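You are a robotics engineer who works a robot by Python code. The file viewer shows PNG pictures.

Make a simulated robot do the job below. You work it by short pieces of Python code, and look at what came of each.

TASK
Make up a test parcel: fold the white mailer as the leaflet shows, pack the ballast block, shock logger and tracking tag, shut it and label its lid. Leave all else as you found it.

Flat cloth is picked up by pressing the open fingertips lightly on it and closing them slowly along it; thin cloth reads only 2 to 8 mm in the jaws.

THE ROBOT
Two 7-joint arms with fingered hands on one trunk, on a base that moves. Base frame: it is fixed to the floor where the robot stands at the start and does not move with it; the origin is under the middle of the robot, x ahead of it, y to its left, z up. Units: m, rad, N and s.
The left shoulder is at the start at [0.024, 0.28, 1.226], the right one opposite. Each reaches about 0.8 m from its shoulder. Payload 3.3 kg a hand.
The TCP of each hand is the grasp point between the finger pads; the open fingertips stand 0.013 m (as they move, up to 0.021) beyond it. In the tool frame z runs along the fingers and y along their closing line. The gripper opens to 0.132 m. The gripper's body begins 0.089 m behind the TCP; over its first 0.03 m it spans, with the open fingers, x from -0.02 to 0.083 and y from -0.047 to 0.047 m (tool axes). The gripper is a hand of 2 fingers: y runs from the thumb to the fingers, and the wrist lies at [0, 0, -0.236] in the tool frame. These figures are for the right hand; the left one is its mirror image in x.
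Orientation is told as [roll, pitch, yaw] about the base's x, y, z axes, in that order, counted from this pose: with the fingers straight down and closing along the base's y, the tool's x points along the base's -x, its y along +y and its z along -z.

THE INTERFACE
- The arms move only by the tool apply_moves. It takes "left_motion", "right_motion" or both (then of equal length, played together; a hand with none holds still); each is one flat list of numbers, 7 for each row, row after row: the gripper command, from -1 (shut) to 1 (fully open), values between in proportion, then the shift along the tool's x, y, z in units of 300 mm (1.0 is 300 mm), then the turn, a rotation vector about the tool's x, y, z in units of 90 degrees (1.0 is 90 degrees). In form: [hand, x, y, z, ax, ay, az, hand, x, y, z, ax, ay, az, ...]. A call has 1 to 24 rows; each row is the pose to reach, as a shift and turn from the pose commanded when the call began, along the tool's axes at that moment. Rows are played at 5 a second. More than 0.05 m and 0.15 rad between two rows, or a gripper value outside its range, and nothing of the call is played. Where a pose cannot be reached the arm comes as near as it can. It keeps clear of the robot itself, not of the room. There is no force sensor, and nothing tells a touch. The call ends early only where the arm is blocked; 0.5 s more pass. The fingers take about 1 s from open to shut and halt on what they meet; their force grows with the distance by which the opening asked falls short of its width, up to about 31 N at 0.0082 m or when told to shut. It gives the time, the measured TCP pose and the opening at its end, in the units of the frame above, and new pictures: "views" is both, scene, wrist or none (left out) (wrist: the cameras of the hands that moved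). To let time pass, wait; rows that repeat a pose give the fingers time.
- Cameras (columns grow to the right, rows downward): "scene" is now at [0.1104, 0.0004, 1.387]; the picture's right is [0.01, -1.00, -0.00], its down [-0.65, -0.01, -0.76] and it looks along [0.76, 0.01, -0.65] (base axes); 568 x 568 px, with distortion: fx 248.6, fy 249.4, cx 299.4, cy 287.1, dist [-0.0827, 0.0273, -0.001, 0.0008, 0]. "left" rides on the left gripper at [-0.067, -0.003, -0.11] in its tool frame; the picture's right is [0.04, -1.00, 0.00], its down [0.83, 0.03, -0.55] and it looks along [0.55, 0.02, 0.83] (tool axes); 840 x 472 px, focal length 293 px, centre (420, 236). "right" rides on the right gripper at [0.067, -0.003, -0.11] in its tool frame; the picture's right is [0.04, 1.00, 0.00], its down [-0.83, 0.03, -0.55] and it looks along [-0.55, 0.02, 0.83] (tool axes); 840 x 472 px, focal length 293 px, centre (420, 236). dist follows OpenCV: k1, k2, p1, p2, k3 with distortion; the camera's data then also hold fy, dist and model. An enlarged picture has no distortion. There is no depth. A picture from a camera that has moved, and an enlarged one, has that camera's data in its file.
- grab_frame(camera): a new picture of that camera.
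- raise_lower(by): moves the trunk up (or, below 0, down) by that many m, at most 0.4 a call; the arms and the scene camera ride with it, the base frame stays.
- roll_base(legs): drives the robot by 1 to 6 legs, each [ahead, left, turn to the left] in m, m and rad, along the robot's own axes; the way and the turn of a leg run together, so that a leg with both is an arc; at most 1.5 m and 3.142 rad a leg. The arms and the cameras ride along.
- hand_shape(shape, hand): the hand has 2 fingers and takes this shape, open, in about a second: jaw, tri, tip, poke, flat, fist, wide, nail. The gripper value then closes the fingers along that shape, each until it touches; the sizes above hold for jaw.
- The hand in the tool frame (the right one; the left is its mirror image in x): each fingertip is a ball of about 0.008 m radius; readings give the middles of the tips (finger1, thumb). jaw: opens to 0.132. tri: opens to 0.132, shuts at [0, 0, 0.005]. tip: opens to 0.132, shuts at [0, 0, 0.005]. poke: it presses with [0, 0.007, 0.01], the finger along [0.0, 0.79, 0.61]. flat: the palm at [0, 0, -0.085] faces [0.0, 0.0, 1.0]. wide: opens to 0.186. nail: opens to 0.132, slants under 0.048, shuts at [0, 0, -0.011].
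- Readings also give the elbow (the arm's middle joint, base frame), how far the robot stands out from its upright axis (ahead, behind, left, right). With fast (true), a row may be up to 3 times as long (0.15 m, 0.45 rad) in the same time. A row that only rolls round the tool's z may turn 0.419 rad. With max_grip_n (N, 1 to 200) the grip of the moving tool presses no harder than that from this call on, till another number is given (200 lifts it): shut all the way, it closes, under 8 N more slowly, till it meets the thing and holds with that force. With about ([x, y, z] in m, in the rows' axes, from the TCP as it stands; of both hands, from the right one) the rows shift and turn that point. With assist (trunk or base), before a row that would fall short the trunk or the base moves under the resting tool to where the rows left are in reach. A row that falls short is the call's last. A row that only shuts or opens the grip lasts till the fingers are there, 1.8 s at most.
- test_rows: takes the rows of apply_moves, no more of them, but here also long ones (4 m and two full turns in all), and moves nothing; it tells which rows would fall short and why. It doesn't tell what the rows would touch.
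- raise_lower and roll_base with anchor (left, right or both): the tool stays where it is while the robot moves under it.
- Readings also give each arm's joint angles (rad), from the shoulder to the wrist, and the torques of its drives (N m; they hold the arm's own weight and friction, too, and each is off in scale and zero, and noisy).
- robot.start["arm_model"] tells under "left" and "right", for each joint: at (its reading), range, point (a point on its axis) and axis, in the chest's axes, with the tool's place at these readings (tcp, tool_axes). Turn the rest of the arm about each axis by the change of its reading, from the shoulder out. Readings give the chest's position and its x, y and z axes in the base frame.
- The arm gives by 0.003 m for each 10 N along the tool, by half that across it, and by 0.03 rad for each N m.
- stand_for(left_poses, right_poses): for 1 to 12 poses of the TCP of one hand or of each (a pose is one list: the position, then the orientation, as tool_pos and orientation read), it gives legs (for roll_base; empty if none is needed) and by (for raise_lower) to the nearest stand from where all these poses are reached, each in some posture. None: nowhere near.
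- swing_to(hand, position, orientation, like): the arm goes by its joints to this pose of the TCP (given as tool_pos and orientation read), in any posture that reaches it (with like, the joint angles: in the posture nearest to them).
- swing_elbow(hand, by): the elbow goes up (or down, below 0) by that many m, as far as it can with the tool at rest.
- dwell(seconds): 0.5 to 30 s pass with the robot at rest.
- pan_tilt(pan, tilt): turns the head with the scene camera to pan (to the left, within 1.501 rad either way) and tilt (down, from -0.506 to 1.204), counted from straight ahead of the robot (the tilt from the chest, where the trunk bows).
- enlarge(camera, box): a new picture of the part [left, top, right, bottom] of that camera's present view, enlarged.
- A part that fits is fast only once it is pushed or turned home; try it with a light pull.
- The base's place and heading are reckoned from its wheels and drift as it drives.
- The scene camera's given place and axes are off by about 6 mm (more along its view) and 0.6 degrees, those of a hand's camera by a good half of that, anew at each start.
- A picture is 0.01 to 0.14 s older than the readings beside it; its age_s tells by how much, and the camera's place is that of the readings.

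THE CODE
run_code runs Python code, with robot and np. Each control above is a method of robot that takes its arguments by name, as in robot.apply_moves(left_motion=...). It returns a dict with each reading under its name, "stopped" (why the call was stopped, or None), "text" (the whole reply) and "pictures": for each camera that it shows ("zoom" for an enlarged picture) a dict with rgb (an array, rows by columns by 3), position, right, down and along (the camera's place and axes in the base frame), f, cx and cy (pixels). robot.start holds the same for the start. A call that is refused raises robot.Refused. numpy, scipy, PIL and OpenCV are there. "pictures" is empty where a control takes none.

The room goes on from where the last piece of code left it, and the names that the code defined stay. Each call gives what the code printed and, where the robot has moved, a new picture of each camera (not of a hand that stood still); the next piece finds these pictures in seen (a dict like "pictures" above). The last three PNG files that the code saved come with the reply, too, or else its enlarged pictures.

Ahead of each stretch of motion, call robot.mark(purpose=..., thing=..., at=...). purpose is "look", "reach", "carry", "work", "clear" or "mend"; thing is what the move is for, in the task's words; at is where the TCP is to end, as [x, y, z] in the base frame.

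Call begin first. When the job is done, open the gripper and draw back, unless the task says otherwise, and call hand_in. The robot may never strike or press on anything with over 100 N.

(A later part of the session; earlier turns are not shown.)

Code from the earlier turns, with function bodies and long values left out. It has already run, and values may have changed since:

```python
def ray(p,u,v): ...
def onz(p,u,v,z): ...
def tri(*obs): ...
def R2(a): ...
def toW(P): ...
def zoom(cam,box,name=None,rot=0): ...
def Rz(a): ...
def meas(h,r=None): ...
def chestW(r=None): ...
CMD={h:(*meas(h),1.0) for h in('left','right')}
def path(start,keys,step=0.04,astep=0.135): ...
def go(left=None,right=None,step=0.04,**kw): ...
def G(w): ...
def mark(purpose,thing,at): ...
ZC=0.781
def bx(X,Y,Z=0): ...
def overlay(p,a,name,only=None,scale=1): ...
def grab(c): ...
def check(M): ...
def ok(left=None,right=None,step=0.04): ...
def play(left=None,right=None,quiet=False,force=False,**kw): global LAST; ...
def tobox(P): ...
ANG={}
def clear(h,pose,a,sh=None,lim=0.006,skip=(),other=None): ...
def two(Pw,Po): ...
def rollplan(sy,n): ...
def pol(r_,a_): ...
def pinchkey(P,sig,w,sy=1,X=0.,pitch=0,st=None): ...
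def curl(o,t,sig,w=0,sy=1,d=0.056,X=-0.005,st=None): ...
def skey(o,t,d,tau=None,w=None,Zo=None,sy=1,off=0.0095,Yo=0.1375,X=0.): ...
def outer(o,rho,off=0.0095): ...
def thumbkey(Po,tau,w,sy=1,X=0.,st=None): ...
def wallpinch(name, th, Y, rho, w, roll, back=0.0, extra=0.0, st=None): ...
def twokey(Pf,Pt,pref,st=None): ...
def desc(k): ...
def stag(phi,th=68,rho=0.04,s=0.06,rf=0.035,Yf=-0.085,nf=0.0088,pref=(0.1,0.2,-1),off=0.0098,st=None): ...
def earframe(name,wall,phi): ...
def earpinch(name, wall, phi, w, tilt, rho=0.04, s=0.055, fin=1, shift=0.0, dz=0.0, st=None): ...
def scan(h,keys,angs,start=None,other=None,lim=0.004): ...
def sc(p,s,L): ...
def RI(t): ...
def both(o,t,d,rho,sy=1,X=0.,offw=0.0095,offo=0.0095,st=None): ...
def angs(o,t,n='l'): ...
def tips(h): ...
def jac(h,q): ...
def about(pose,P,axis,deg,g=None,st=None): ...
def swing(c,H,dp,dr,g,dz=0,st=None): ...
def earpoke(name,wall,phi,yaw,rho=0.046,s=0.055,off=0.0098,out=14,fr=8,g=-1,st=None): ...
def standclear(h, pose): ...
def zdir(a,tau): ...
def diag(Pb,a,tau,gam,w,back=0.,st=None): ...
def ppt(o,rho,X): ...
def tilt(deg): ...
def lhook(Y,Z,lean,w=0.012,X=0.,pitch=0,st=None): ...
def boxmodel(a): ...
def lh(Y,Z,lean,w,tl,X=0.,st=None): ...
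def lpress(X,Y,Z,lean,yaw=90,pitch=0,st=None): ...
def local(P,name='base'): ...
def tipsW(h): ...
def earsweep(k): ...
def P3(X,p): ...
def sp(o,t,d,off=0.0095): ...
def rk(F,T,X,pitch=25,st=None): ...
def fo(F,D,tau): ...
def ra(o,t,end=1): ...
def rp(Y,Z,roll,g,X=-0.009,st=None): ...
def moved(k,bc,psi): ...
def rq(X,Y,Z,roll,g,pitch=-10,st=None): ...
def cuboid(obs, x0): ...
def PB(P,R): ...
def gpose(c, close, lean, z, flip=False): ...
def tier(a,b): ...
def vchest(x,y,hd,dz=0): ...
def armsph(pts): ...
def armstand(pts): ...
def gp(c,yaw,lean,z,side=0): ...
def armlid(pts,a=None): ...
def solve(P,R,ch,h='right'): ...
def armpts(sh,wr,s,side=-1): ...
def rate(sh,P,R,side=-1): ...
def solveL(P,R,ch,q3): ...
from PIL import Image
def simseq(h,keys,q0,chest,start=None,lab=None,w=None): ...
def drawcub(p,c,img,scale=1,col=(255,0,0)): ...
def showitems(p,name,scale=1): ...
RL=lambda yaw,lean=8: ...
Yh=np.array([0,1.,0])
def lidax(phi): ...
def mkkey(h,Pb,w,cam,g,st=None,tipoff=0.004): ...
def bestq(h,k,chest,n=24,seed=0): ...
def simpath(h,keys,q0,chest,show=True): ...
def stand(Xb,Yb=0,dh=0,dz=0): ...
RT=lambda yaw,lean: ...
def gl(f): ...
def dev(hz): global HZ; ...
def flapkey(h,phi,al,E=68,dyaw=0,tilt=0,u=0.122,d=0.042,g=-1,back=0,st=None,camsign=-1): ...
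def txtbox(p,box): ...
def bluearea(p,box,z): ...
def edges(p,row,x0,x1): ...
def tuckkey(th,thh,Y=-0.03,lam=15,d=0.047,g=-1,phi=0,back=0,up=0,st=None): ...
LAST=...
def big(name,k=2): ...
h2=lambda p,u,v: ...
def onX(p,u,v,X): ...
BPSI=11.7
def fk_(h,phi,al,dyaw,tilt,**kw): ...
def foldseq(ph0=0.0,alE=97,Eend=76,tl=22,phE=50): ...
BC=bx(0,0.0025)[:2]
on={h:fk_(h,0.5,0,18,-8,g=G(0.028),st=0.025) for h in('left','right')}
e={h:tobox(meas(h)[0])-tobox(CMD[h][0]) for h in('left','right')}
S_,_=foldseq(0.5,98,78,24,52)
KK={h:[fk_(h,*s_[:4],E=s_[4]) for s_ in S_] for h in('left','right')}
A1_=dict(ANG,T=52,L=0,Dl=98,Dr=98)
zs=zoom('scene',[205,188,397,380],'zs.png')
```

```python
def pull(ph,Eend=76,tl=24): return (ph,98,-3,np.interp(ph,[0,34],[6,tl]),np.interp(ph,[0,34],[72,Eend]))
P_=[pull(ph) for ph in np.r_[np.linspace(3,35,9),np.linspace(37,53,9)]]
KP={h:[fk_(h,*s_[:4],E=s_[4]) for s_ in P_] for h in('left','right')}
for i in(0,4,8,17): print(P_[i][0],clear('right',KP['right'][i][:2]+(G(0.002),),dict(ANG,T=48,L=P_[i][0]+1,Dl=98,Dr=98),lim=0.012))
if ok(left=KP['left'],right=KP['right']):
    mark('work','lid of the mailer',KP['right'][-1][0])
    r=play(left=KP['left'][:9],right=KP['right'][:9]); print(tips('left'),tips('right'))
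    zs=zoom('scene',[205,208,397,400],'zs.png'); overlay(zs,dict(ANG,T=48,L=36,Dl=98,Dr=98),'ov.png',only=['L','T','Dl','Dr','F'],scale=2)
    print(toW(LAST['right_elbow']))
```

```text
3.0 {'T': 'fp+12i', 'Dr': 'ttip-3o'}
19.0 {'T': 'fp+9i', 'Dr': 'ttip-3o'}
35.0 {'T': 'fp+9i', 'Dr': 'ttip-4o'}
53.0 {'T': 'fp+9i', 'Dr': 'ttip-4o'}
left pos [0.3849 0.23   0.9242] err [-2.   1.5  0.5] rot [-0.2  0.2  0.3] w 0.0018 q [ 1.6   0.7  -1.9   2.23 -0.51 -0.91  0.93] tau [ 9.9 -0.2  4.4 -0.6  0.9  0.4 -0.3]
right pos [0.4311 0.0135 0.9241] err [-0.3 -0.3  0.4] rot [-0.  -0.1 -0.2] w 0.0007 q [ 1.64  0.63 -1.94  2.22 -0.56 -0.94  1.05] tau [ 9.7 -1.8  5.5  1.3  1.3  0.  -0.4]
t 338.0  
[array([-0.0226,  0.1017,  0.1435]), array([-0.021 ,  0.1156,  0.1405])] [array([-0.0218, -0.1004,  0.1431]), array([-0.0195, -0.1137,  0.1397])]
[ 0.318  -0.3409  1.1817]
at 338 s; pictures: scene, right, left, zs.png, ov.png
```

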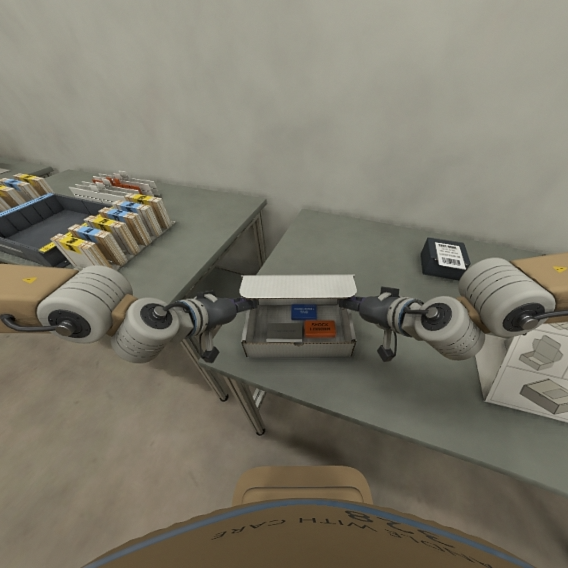

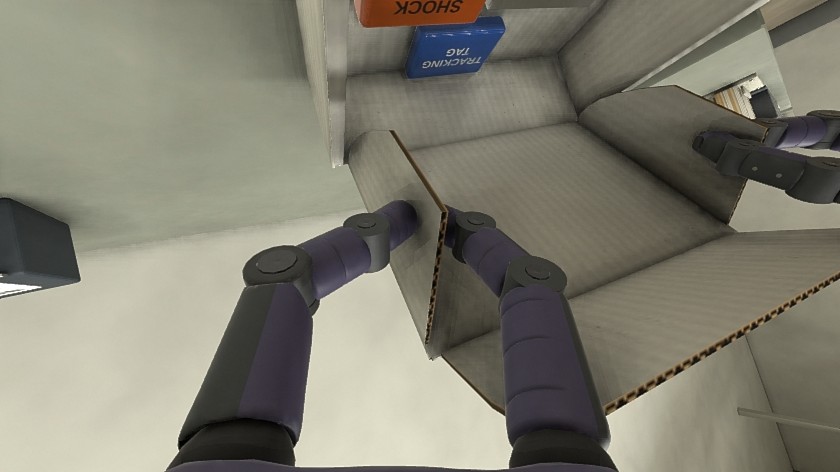

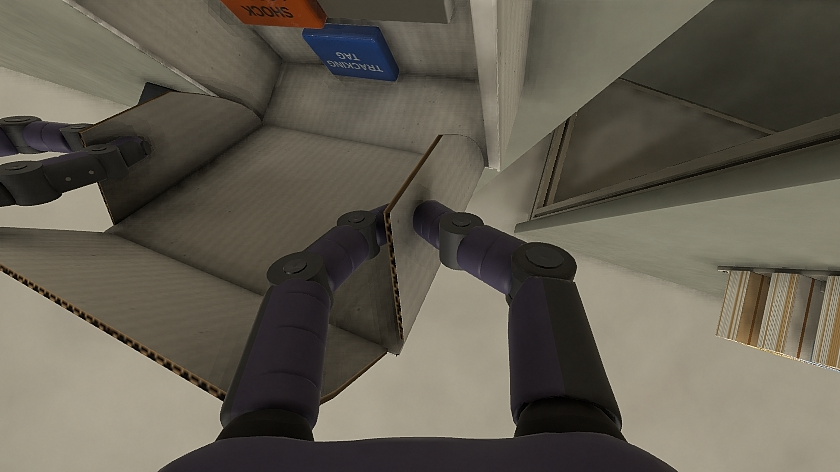

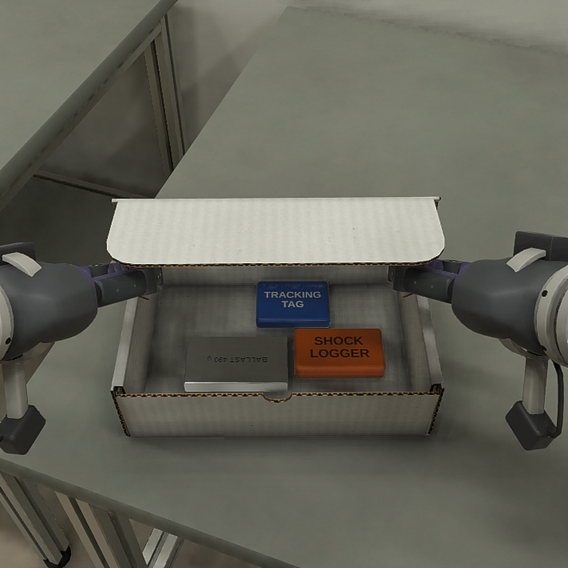

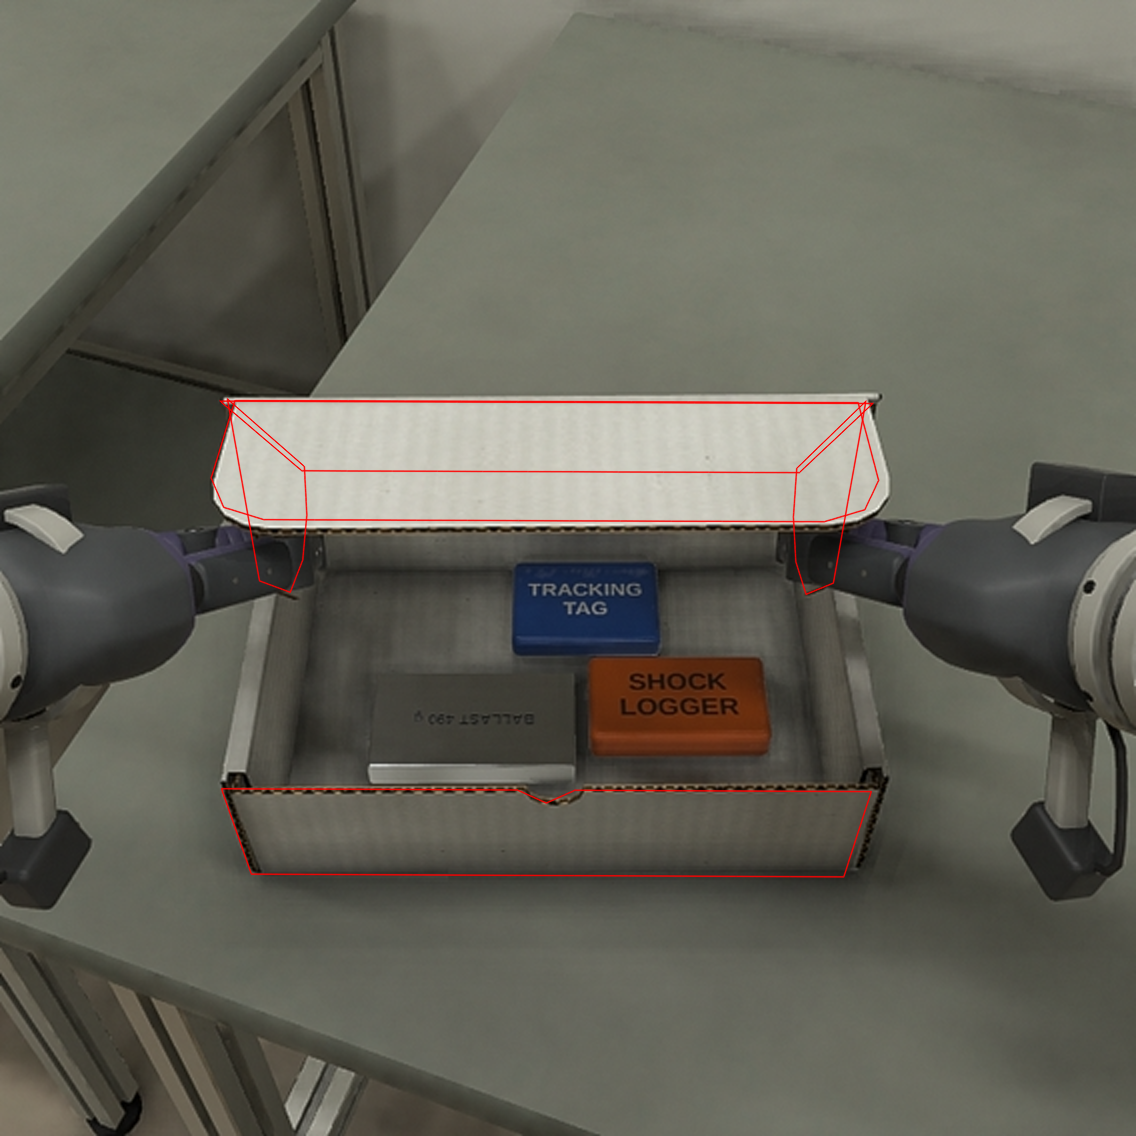

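```python
r=play(left=KP['left'][9:],right=KP['right'][9:]); print(tips('left'),tips('right'))
zs=zoom('scene',[205,218,397,410],'zs.png'); overlay(zs,dict(ANG,T=50,L=54,Dl=98,Dr=98),'ov.png',only=['L','T','Dl','Dr','F'],scale=2)
print(toW(LAST['right_elbow']),toW(LAST['left_elbow']))
```

```text
left pos [0.3677 0.2245 0.8877] err [-2.8 -0.6  0.5] rot [-0.2  0.3  0.2] w 0.0017 q [ 1.02  0.65 -2.09  2.15  1.13 -0.86 -0.7 ] tau [ 7.8  0.3  3.   1.6  0.2  0.7 -0.4]
right pos [0.4153 0.0094 0.8889] err [ 0.4 -1.   1.7] rot [-0.2  0.2 -0.4] w 0.0009 q [ 1.02  0.58 -2.1   2.13  1.22 -0.9  -0.76] tau [ 7.8 -1.6  3.9  3.3  0.4  0.9 -0.3]
t 340.2  
[array([-0.0407,  0.0998,  0.1074]), array([-0.0372,  0.1139,  0.1047])] [array([-0.0378, -0.1017,  0.1081]), array([-0.0349, -0.1145,  0.1056])]
[ 0.2741 -0.3446  1.0282] [0.0846 0.4918 1.033 ]
at 340 s; pictures: scene, right, left, zs.png, ov.png
```

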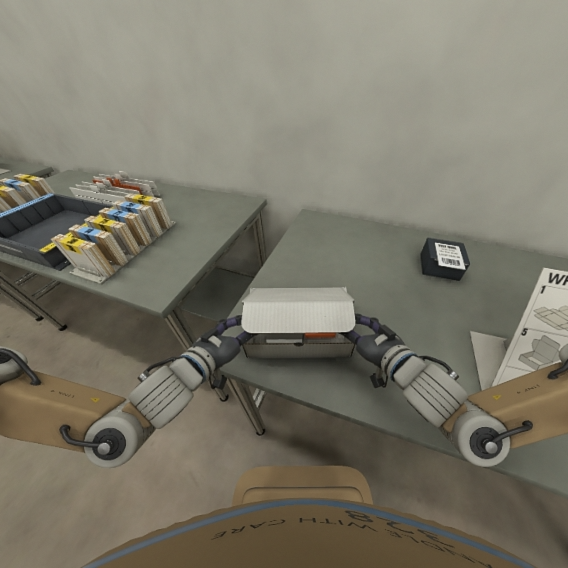

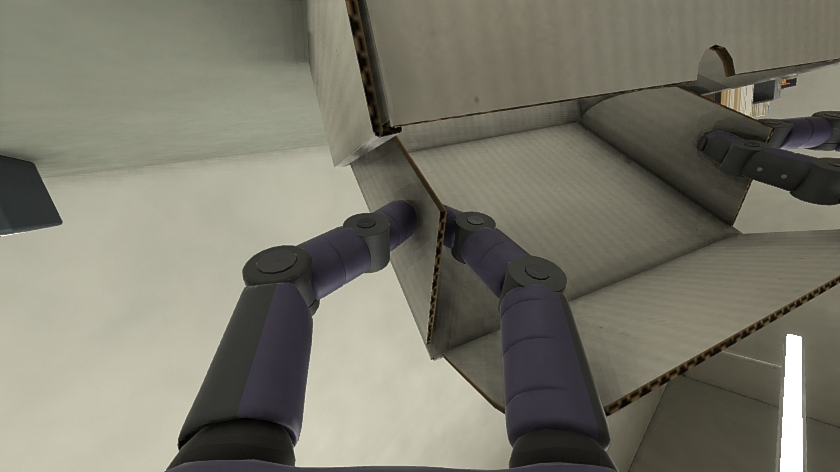

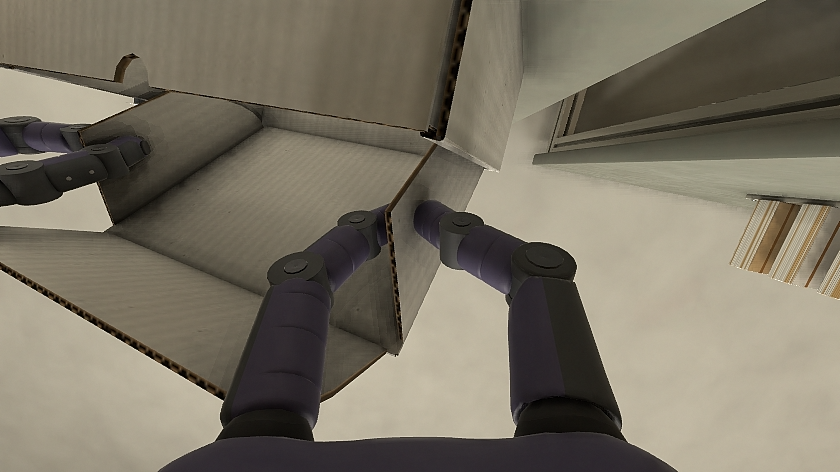

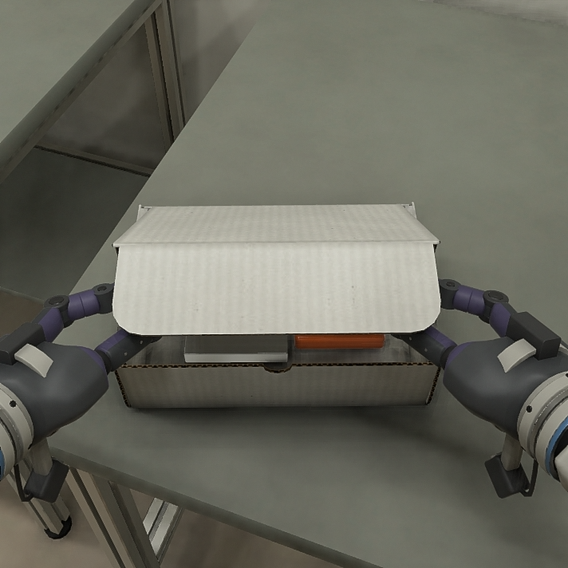

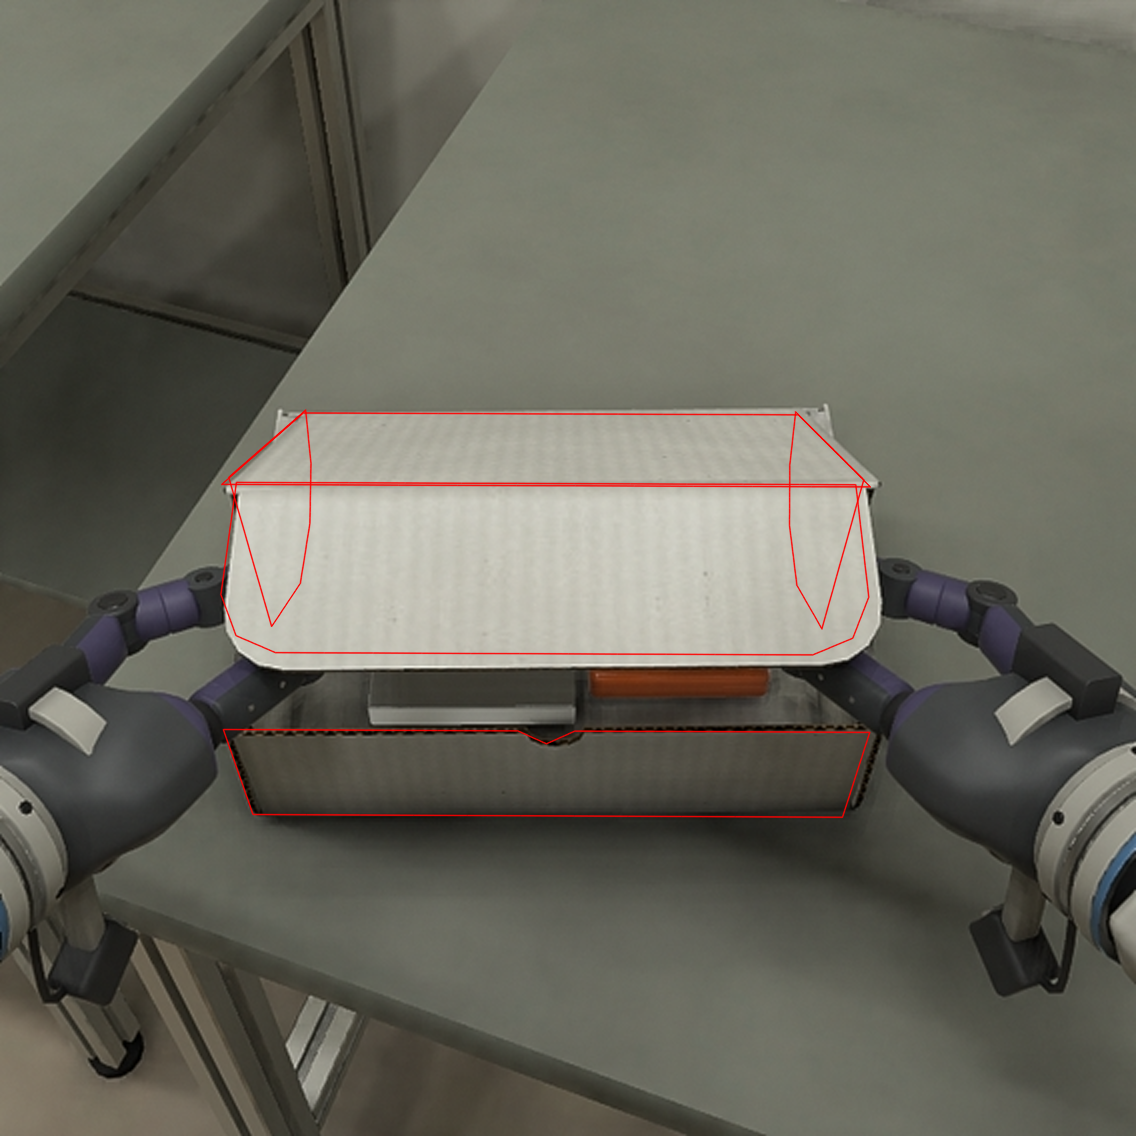

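```python
wr=grab('right'); wl=grab('left')
def cw(p,u,v):  # hand-camera pixel with the fingertip offset taken out
    return (p,u+7.5,v+4)
for nm,o in {'shr':[(wr,433,358),h2(zs,879,486)],'shl':[(wl,397,354),h2(zs,225,488)],
  'notch':[(wr,715,45),(wl,130,55),h2(zs,555,745)],
  'notchR':[(wr,698,80),(wl,116,81),h2(zs,581,734)],
  'Fr':[(wr,386,132),h2(zs,876,734)],'Fl':[(wl,428,134),h2(zs,232,734)],
  'hinge l':[(wl,494,170),h2(zs,279,412)],'hinge r':[(wr,338,166),h2(zs,827,408)]}.items():
    a_,e=tri(*o); b_,e2=tri(*[cw(*x) if x[0] is not zs else x for x in o]); print(nm,tobox(a_).round(4),e,tobox(b_).round(4),e2)
# tuck's free edge: a line along Y seen by the head camera and both hand cameras
def planeXZ(p,u,v):
    d=ray(p,u,v); d=d[1] if isinstance(d,tuple) else d
    return tobox(p['position'])[[0,2]],(Rz(-BPSI)@d)[[0,2]]
def lineXZ(*o):
    A_=np.zeros((2,2));b_=np.zeros(2)
    for x in o:
        c,d=planeXZ(*x); d=d/np.linalg.norm(d); N=np.eye(2)-np.outer(d,d); A_+=N;b_+=N@c
    return np.linalg.solve(A_,b_).round(4)
print('tuck edge',lineXZ(h2(zs,555,669),(wr,720,343)),lineXZ(h2(zs,555,669),(wl,110,333)))
print('front top',lineXZ(h2(zs,700,734),(wr,560,102)),lineXZ(h2(zs,400,734),(wl,280,111)))
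print('tuck crease',lineXZ(h2(zs,555,487),(wr,640,272)),lineXZ(h2(zs,555,487),(wl,180,261)))
```

```text
shr [-0.0458 -0.1182  0.1683] [0.0002, 0.0002] [-0.0479 -0.1166  0.1705] [0.0011, 0.0011]
shl [-0.0481  0.1137  0.1688] [0.0005, 0.0005] [-0.0477  0.1157  0.169 ] [0.0024, 0.0024]
notch [-0.0861 -0.0029  0.0618] [0.0017, 0.0024, 0.0009] [-0.0864 -0.0016  0.0631] [0.0021, 0.0033, 0.0023]
notchR [-0.0867 -0.0125  0.0722] [0.0011, 0.0026, 0.0017] [-0.0869 -0.0112  0.0734] [0.0018, 0.0038, 0.003]
Fr [-0.0868 -0.1279  0.0719] [0.0014, 0.0014] [-0.088  -0.127   0.0734] [0.0009, 0.0009]
Fl [-0.0888  0.1215  0.0739] [0.0021, 0.0021] [-0.0884  0.1225  0.0741] [0.0031, 0.0031]
hinge l [0.0778 0.1244 0.076 ] [0.0008, 0.0008] [0.0784 0.1275 0.0768] [0.0025, 0.0025]
hinge r [ 0.0861 -0.1286  0.0713] [0.001, 0.001] [ 0.0807 -0.1257  0.0761] [0.0026, 0.0026]
tuck edge [-0.1123  0.1523] [-0.1132  0.1537]
front top [-0.0878  0.0717] [-0.0906  0.0754]
tuck crease [-0.0458  0.1672] [-0.0463  0.1678]
at 340 s; pictures: none, as the robot has not moved
```

```python
HG=np.array([0.0825,0,0.073]); LL=0.1595
def lidtop(h,phi,u,Y,w,cam,off=0.0098,g=-1,st=None):
    uh,nh=lidax(phi); return mkkey(h,HG+u*uh-off*nh+Y*Yh,np.array(w,float),np.array(cam,float),g,st)
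def tuckout(h,phi,th,d,Y,w,cam,off=0.0098,g=-1,st=None):
    uh,nh=lidax(phi); t_,n_=lidax(phi+th); return mkkey(h,HG+LL*uh+d*t_-off*n_+Y*Yh,np.array(w,float),np.array(cam,float),g,st)
def bdir(v): return Rz(BPSI)@np.array(v,float)
p,R,_=CMD['right']; w_=-Rz(-BPSI)@R[:,2]; cam_=Rz(-BPSI)@R[:,0]; print(tobox(p).round(4),w_.round(2),cam_.round(2))
wR=[-0.05,-0.2,0.98]; cR=[-1,-0.35,0]
KR=[(p+bdir([0,-0.004,0]),R,G(0.02)),
    (p-0.035*R[:,2]+bdir([0,-0.014,0.003]),R,G(0.022),0.02),
    mkkey('right',np.array([-0.085,-0.17,0.135]),np.array([-0.68,-0.5,0.54]),cam_,G(0.015),0.03),
    mkkey('right',np.array([-0.04,-0.17,0.175]),np.array([-0.42,-0.42,0.8]),np.array([-0.8,-0.3,-0.5]),-1,0.04),
    mkkey('right',np.array([0.025,-0.10,0.165]),np.array([-0.15,-0.25,0.95]),np.array(cR),-1,0.04),
    lidtop('right',53.7,0.062,-0.05,wR,cR,off=0.022,st=0.03)]
A54=dict(ANG,T=49,L=54.7,Dl=92,Dr=92)
q=simpath('right',[CMD['right']]+KR,LAST['right_joint angles'],chestW())[0]
for i,r_ in enumerate(path(CMD['right'],KR)): 
    c=clear('right',r_,A54,lim=0.008)
    if c: print(i,c)
print(ok(right=KR+[lidtop('right',53.7,0.062,-0.05,wR,cR),lidtop('right',70,0.062,-0.05,wR,cR),lidtop('right',90,0.10,-0.05,wR,cR)]))
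```

```text
[-0.039  -0.1096  0.1062] [-0.86 -0.39  0.33] [-0.39  0.08 -0.92]
  0 err 0.000 q [ 0.99  0.61 -2.04  2.11  1.12 -0.88 -0.71] reach 0.316 elb [ 0.22 -0.43 -0.15] j5 [ 0.2  -0.25 -0.23] wr [ 0.24 -0.2  -0.21]
  1 err 0.000 q [ 0.99  0.63 -2.04  2.12  1.11 -0.87 -0.7 ] reach 0.315 elb [ 0.22 -0.43 -0.15] j5 [ 0.2  -0.25 -0.23] wr [ 0.24 -0.2  -0.21]
  2 err 0.000 q [ 0.76  0.75 -1.83  2.29  1.12 -0.81 -0.95] reach 0.279 elb [ 0.17 -0.46 -0.17] j5 [ 0.16 -0.27 -0.22] wr [ 0.21 -0.22 -0.19]
  3 err 0.000 q [ 1.44  1.11 -2.03  2.43  0.02 -0.75  0.14] reach 0.250 elb [ 0.16 -0.53 -0.03] j5 [ 0.22 -0.35 -0.11] wr [ 0.23 -0.28 -0.13]
  4 err 0.000 q [ 1.96  0.82 -1.95  2.12 -0.79 -0.16  0.86] reach 0.320 elb [ 0.22 -0.47  0.08] j5 [ 0.31 -0.3   0.04] wr [ 0.33 -0.27 -0.02]
  5 err 0.000 q [ 1.95  0.18 -2.    1.25 -1.01  0.41  0.88] reach 0.465 elb [ 0.29 -0.31  0.1 ] j5 [ 0.43 -0.16  0.07] wr [ 0.46 -0.16  0.01]
  6 err 0.000 q [ 1.81 -0.26 -2.37  0.6  -0.91  0.87  0.83] reach 0.529 elb [ 0.29 -0.19  0.05] j5 [ 0.46 -0.08  0.03] wr [ 0.51 -0.09 -0.02]
0 {'T': 'fp+6i', 'Dr': 'ttip+4o'}
1 {'T': 'fp+3i', 'Dr': 'ftip+1i'}
2 {'T': 'fp+3i', 'Dr': 'ftip+0i'}
True
at 340 s; pictures: scene
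```

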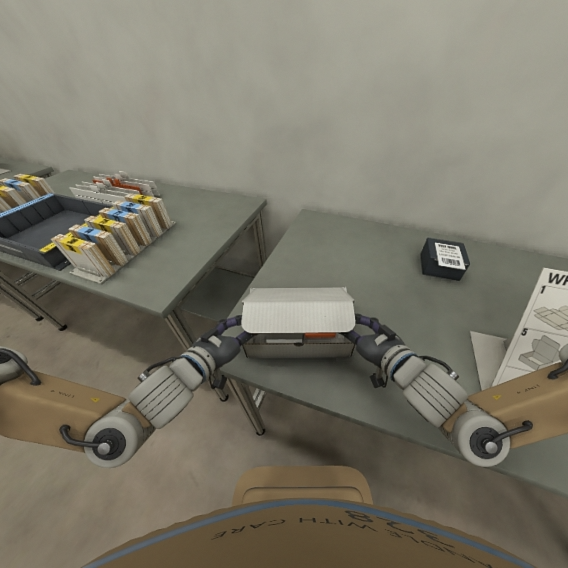

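```python
wR=np.array([-0.08,-0.36,0.93]); N_=-lidax(58)[1]; cR=-(N_-wR*(N_@wR)/(wR@wR))
KR=[(p+bdir([0,-0.003,-0.001]),R,G(0.02)),
    (p-0.035*R[:,2]+bdir([0,-0.009,-0.001]),R,G(0.022),0.02),
    mkkey('right',np.array([-0.085,-0.168,0.13]),np.array([-0.68,-0.5,0.54]),cam_,G(0.015),0.03),
    mkkey('right',np.array([-0.04,-0.175,0.175]),np.array([-0.42,-0.45,0.8]),np.array([-0.8,-0.3,-0.5]),-1,0.04),
    mkkey('right',np.array([0.025,-0.115,0.165]),np.array([-0.17,-0.38,0.92]),cR,-1,0.04),
    lidtop('right',53.7,0.060,-0.05,wR,cR,off=0.02,st=0.03)]
for i,r_ in enumerate(path(CMD['right'],KR)): 
    c=clear('right',r_,A54,lim=0.008)
    if c: print(i,c)
print(clear('right',lidtop('right',53.7,0.06,-0.05,wR,cR),A54,lim=0.015))
if ok(right=KR):
    mark('reach','lid of the mailer',lidtop('right',53.7,0.06,-0.05,wR,cR)[0])
    r=go(right=KR,max_grip_n=200); print(tips('right'),tips('left'))
    zs=zoom('scene',[205,218,397,410],'zs.png'); overlay(zs,A54,'ov.png',only=['L','T','F'],scale=2)
    wl=grab('left'); Image.fromarray(wl['rgb']).save('wl.png')
```

```text
0 {'T': 'fp+7i', 'Dr': 'ttip+3o'}
1 {'T': 'fp+3i', 'Dr': 'ftip+1i'}
{'L': 'ftip+0o'}
left pos [0.3691 0.2251 0.8875] err [-1.4 -0.1  0.3] rot [0.  0.3 0.2] w 0.0007 q [ 1.02  0.64 -2.09  2.15  1.14 -0.86 -0.72] tau [ 8.7  3.1  2.9  0.7  0.7  0.2 -0.3]
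right pos [0.4857 0.0862 0.9092] err [-0.3  1.6 -0.2] rot [-0.1  0.1  0.1] w 0.0 q [ 1.83  0.01 -2.12  0.95 -0.82  0.6   0.73] tau [15.1  0.3  3.8 -2.1  0.7 -0.1 -0.3]
t 343.8  
[array([ 0.0427, -0.0431,  0.1255]), array([ 0.0475, -0.0509,  0.1239])] [array([-0.0387,  0.1018,  0.106 ]), array([-0.0357,  0.1142,  0.1046])]
at 344 s; pictures: scene, right, zs.png, ov.png, wl.png
```

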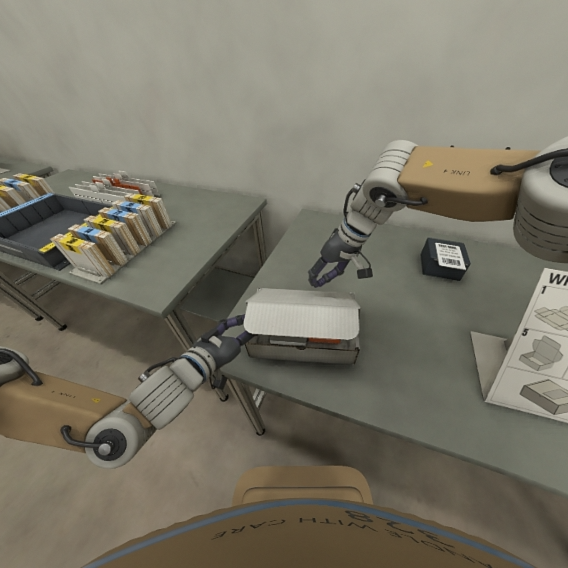

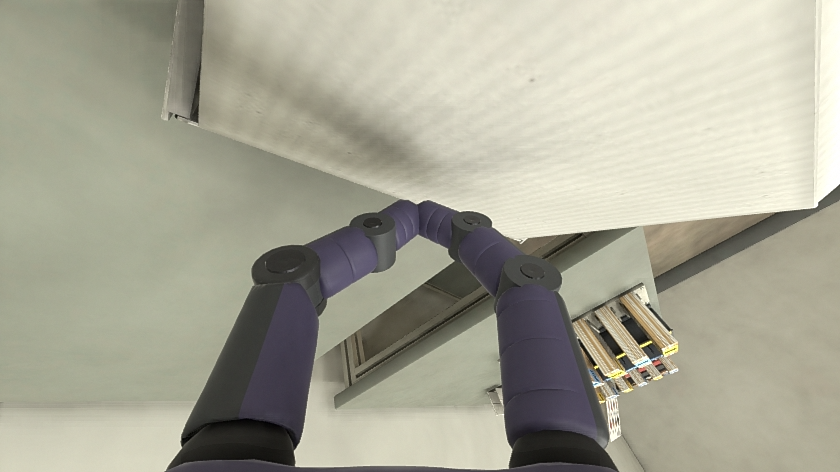

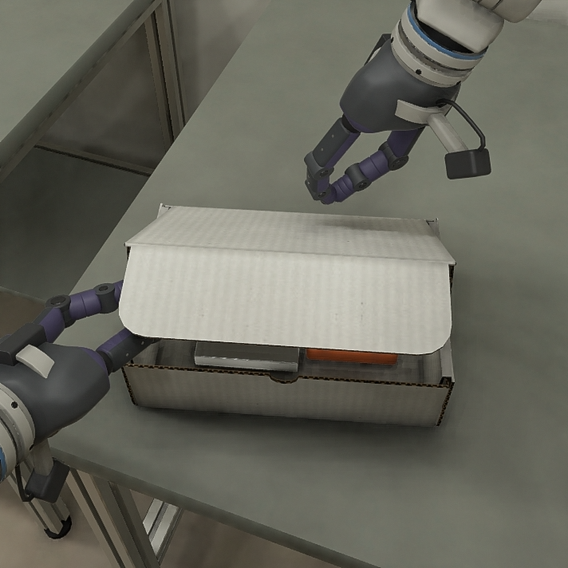

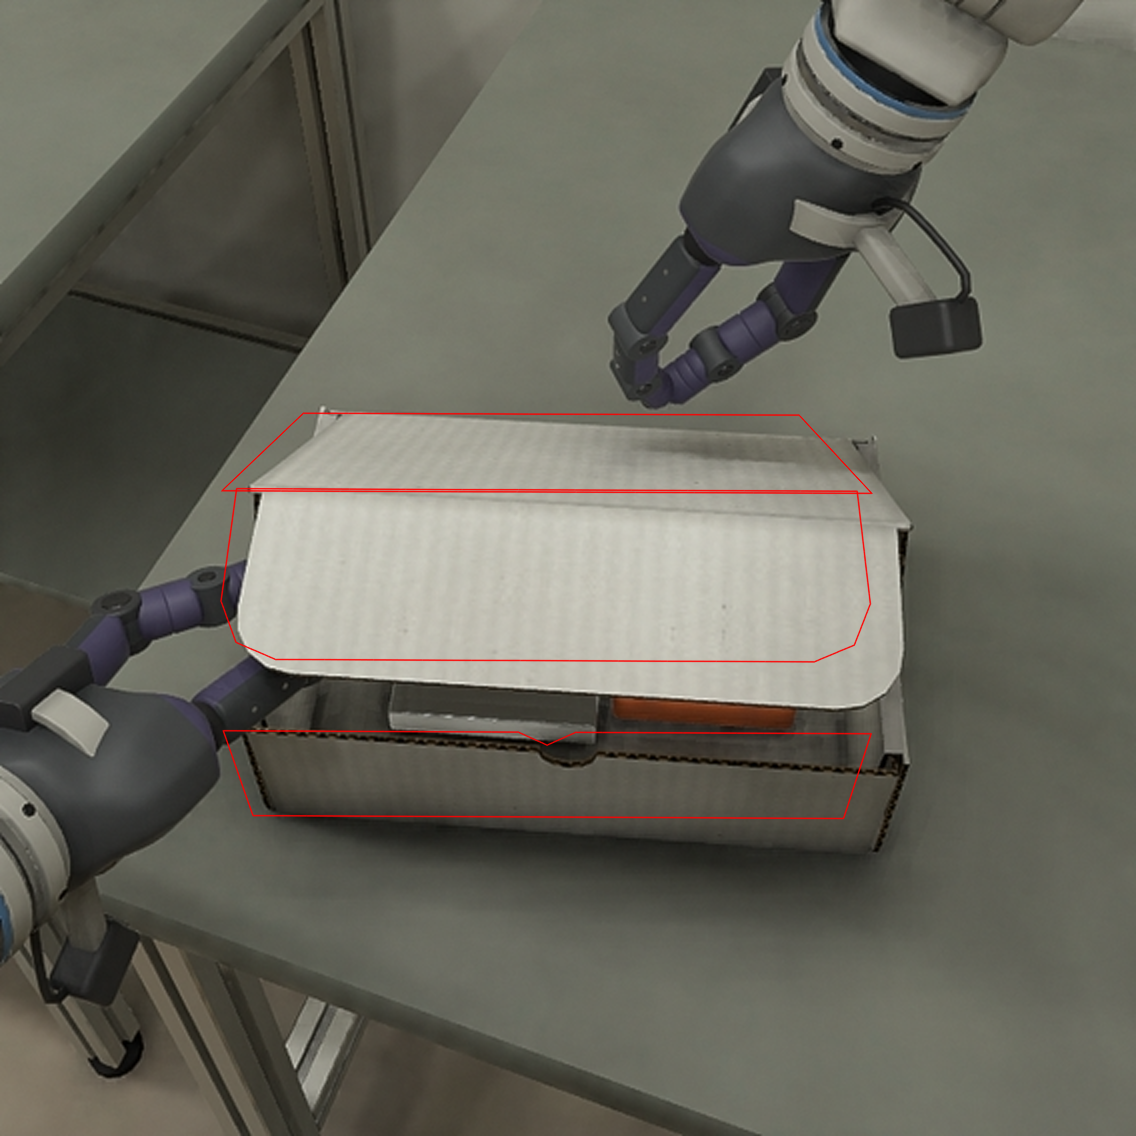

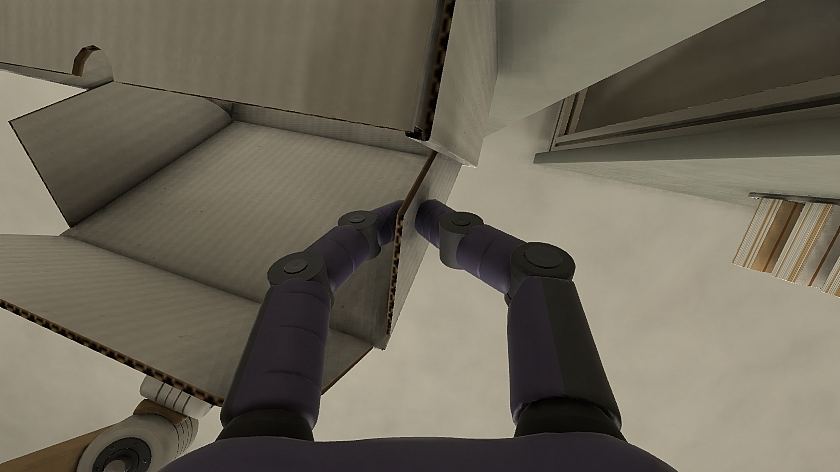

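```python
zs_old=dict(zs)
old=[(225,488,0.1685),(879,486,0.1685),(555,745,0.062),(279,410,0.076),(827,406,0.076)]
new=[(251,487,0.1685),(911,527,0.1685),(567,764,0.062),(322,408,0.076),(874,438,0.076)]
Po=np.array([onz(*h2(zs,u,v),ZC+z)[:2] for u,v,z in old]); Pn=np.array([onz(*h2(zs,u,v),ZC+z)[:2] for u,v,z in new])
def rigid(Po,Pn):
    a,b=Po-Po.mean(0),Pn-Pn.mean(0); th=np.arctan2((a[:,0]*b[:,1]-a[:,1]*b[:,0]).sum(),(a*b).sum()); Rr=R2(th); t=Pn.mean(0)-Rr@Po.mean(0)
    return th,Rr,t,np.linalg.norm(Po@Rr.T+t-Pn,axis=1).round(4)
th,Rr_,t_,res_=rigid(Po,Pn); print(np.degrees(th),res_)
BC=Rr_@BC+t_; BPSI=BPSI+np.degrees(th); print(BC,BPSI)
print(tips('left'),tips('right'))
overlay(zs,A54,'ov.png',only=['L','T','F'],scale=2)
wr=grab('right')
print('crease',lineXZ(h2(zs,580,507),(wl,150,264)),'edge',lineXZ(h2(zs,570,692),(wl,100,347)),'front',lineXZ(h2(zs,420,744),(wl,270,108)))
print('hinge',lineXZ(h2(zs,600,423),(wr,300,163)), 'crease r',lineXZ(h2(zs,580,507),(wr,814,100)))
```

```text
-4.830344038582076 [0.0005 0.0001 0.0007 0.0002 0.0002]
[0.4247 0.1118] 6.869655961417923
[array([-0.0394,  0.1113,  0.106 ]), array([-0.0375,  0.1238,  0.1046])] [array([ 0.054 , -0.0262,  0.1255]), array([ 0.0594, -0.0336,  0.1239])]
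crease [-0.0459  0.1677] edge [-0.1123  0.1536] front [-0.0892  0.0739]
hinge [0.082  0.0756] crease r [-0.0467  0.1687]
at 344 s; pictures: ov.png
```

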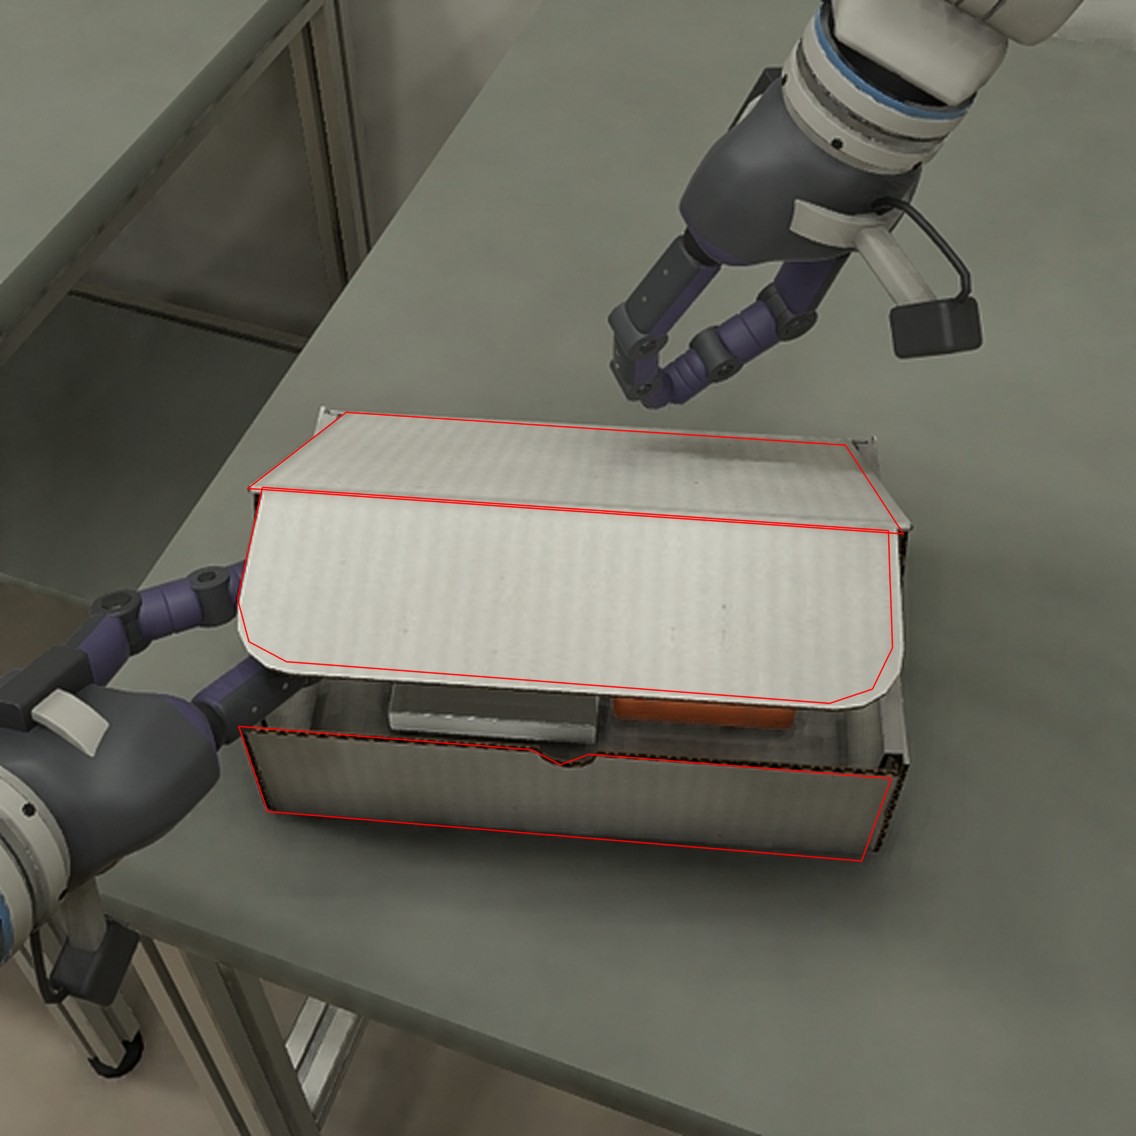

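```python
HG=np.array([0.0825,0,0.074])
UR,YR=0.032,-0.03
N_=-lidax(60)[1]; wR=np.array([-0.14,-0.34,0.93]); wR/=np.linalg.norm(wR); cR=-(N_-wR*(N_@wR))
Rk=lambda ph,over=0,u=UR,st=None: lidtop('right',ph,u,YR,wR,cR,off=0.0098-over,st=st)
p,R,_=CMD['left']; w_=-Rz(-BPSI)@R[:,2]; cam_=-Rz(-BPSI)@R[:,0]; print(tobox(p).round(4),w_.round(2),cam_.round(2))
def wLf(psi):
    a=np.radians(np.interp(psi,[100,165],[30,46])); return np.array([-np.sin(a),0.17,np.cos(a)]),np.array([-np.cos(a),0,-np.sin(a)])
def Lk(ph,th,d=0.043,off=0.0098,Y=0.025,st=None):
    w,c=wLf(ph+th); return tuckout('left',ph,th,d,Y,w,c,off=off,st=st)
KL=[(p+bdir([0,0,-0.001]),R,G(0.02)),
    (p-0.035*R[:,2]+bdir([0,0.003,-0.001]),R,G(0.022),0.02),
    mkkey('left',np.array([-0.09,0.172,0.13]),np.array([-0.70,0.46,0.54]),cam_,G(0.015),0.03),
    mkkey('left',np.array([-0.10,0.16,0.185]),np.array([-0.55,0.38,0.74]),np.array([-0.8,0.1,-0.6]),-1,0.04),
    mkkey('left',np.array([-0.10,0.08,0.195]),np.array([-0.5,0.25,0.83]),np.array([-0.85,0,-0.5]),-1,0.04),
    Lk(53.7,49,off=0.018,st=0.03)]
for i,r_ in enumerate(path(CMD['left'],KL)): 
    c=clear('left',r_,A54,lim=0.008)
    if c: print(i,c)
FOLD=[(np.interp(th,[49,107],[53.7,58]),th) for th in np.linspace(49,107,9)]
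DOWN=[(ph,107) for ph in(61,64,67,70)]
q=simpath('left',[CMD['left']]+KL+[Lk(*FOLD[4]),Lk(*FOLD[-1]),Lk(*DOWN[-1])],LAST['left_joint angles'],chestW())[0]
print(ok(left=KL+[Lk(*f) for f in FOLD+DOWN],right=[Rk(53.7)]))
print(clear('right',Rk(53.7),A54,lim=0.015,other=('left',Lk(53.7,49))) if False else clear('right',Rk(53.7),A54,lim=0.015))
```

```text
[-0.0403  0.119   0.1062] [-0.89  0.31  0.33] [-0.38 -0.12 -0.92]
0 {'T': 'fp+7i', 'Dl': 'ftip+4i'}
1 {'T': 'fp+3i', 'Dl': 'ftip-2i'}
  0 err 0.000 q [ 1.03  0.64 -2.09  2.13  1.1  -0.86 -0.66] reach 0.314 elb [ 0.22  0.44 -0.14] j5 [ 0.2   0.26 -0.23] wr [ 0.24  0.21 -0.21]
  1 err 0.000 q [ 1.03  0.64 -2.09  2.12  1.1  -0.86 -0.66] reach 0.315 elb [ 0.22  0.44 -0.14] j5 [ 0.2   0.26 -0.23] wr [ 0.24  0.21 -0.21]
  2 err 0.000 q [ 0.8   0.74 -1.87  2.28  1.12 -0.8  -0.92] reach 0.283 elb [ 0.18  0.46 -0.17] j5 [ 0.16  0.27 -0.23] wr [ 0.21  0.22 -0.2 ]
  3 err 0.000 q [ 1.48  1.13 -2.07  2.39  0.02 -0.65  0.14] reach 0.258 elb [ 0.16  0.53 -0.03] j5 [ 0.22  0.36 -0.11] wr [ 0.24  0.3  -0.13]
  4 err 0.000 q [ 2.08  0.85 -2.07  2.45 -0.74 -0.43  1.13] reach 0.245 elb [0.2  0.48 0.09] j5 [0.25 0.3  0.04] wr [ 0.26  0.26 -0.03]
  5 err 0.000 q [ 2.18  0.31 -1.95  2.31 -0.97 -0.3   1.81] reach 0.276 elb [0.25 0.34 0.16] j5 [0.24 0.16 0.07] wr [0.26 0.15 0.01]
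  6 err 0.000 q [ 2.14  0.01 -1.92  2.1  -1.07 -0.25  1.94] reach 0.320 elb [0.27 0.26 0.15] j5 [0.24 0.08 0.06] wr [ 0.26  0.08 -0.01]
  7 err 0.000 q [ 2.03 -0.1  -2.01  2.14 -1.13 -0.54  2.07] reach 0.310 elb [0.28 0.23 0.12] j5 [0.22 0.07 0.01] wr [ 0.24  0.08 -0.06]
  8 err 0.000 q [ 1.95 -0.21 -2.13  2.11 -1.2  -0.76  2.19] reach 0.315 elb [0.28 0.2  0.09] j5 [ 0.22  0.06 -0.04] wr [ 0.23  0.08 -0.11]
  9 err 0.000 q [ 1.82 -0.23 -2.17  2.06 -1.23 -0.86  2.2 ] reach 0.325 elb [0.29 0.19 0.06] j5 [ 0.22  0.06 -0.07] wr [ 0.23  0.08 -0.14]
True
{'L': 'ftip+1o'}
at 344 s; pictures: scene
```

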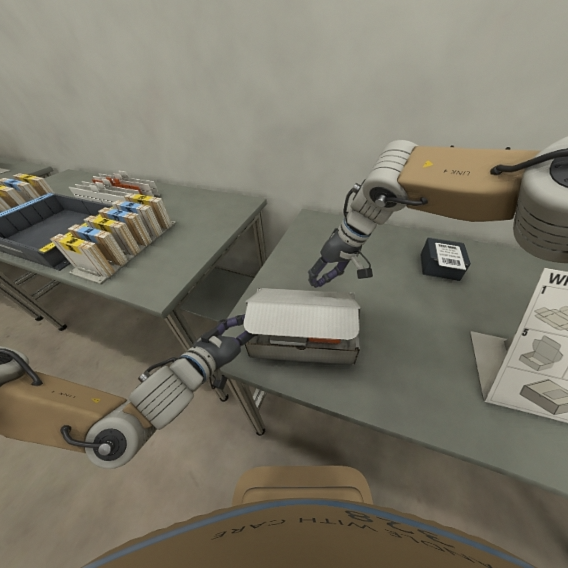

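```python
mark('reach','lid of the mailer',Rk(53.7)[0])
r=go(right=[Rk(53.7,-0.008,st=0.02),Rk(53.7,0.0,st=0.005)]); print(tips('right'))
KL[1]=(p+bdir([-0.033,0.003,0.010]),R,G(0.022),0.02)
print([c for c in (clear('left',r_,A54,lim=0.004) for r_ in path(CMD['left'],KL)) if c])
mark('reach','tuck flap of the mailer',Lk(53.7,49)[0])
r=go(left=KL,max_grip_n=200); print(tips('left'),tips('right'))
zs=zoom('scene',[205,218,397,410],'zs.png'); overlay(zs,A54,'ov.png',only=['L','T','F'],scale=2)
wr=grab('right'); Image.fromarray(wr['rgb']).save('wr.png')
```

```text
left pos [0.3691 0.2252 0.8874] err [-1.3  0.   0.2] rot [0.1 0.2 0.2] w 0.0007 q [ 1.02  0.64 -2.09  2.15  1.14 -0.86 -0.71] tau [ 8.3  2.6  3.1  1.   1.  -0.  -0.4]
right pos [0.4905 0.0911 0.887 ] err [0.5 3.1 1.4] rot [-0.2  0.  -0.2] w 0.0 q [ 1.78  0.04 -2.07  1.05 -0.82  0.39  0.86] tau [14.5  0.3  4.2 -1.9  0.7 -0.  -0.4]
t 345.0  
[array([ 0.0603, -0.0216,  0.103 ]), array([ 0.0648, -0.0297,  0.1019])]
[{'Dl': 'ftip+4i'}, {'T': 'fp+3i', 'Dl': 'ftip+3i'}]
left pos [0.3266 0.1264 0.9612] err [-1.8  0.4  0.3] rot [-0.   0.1  0.1] w 0.0001 q [ 2.22 -0.01 -1.98  2.14 -0.98 -0.24  1.99] tau [ 9.8  3.8  3.2 -3.1 -0.1 -0.4 -0.4]
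right pos [0.4912 0.0899 0.8879] err [1.2 1.9 2.3] rot [-0.  -0.  -0.1] w 0.0 q [ 1.8   0.03 -2.1   1.06 -0.79  0.4   0.89] tau [12.5 -0.3  3.2 -1.   0.   0.3 -0.4]
t 349.4  
[array([-0.0941,  0.0203,  0.1772]), array([-0.0936,  0.0295,  0.1771])] [array([ 0.0609, -0.0228,  0.1039]), array([ 0.0646, -0.0309,  0.1033])]
at 349 s; pictures: scene, right, left, zs.png, ov.png, wr.png
```

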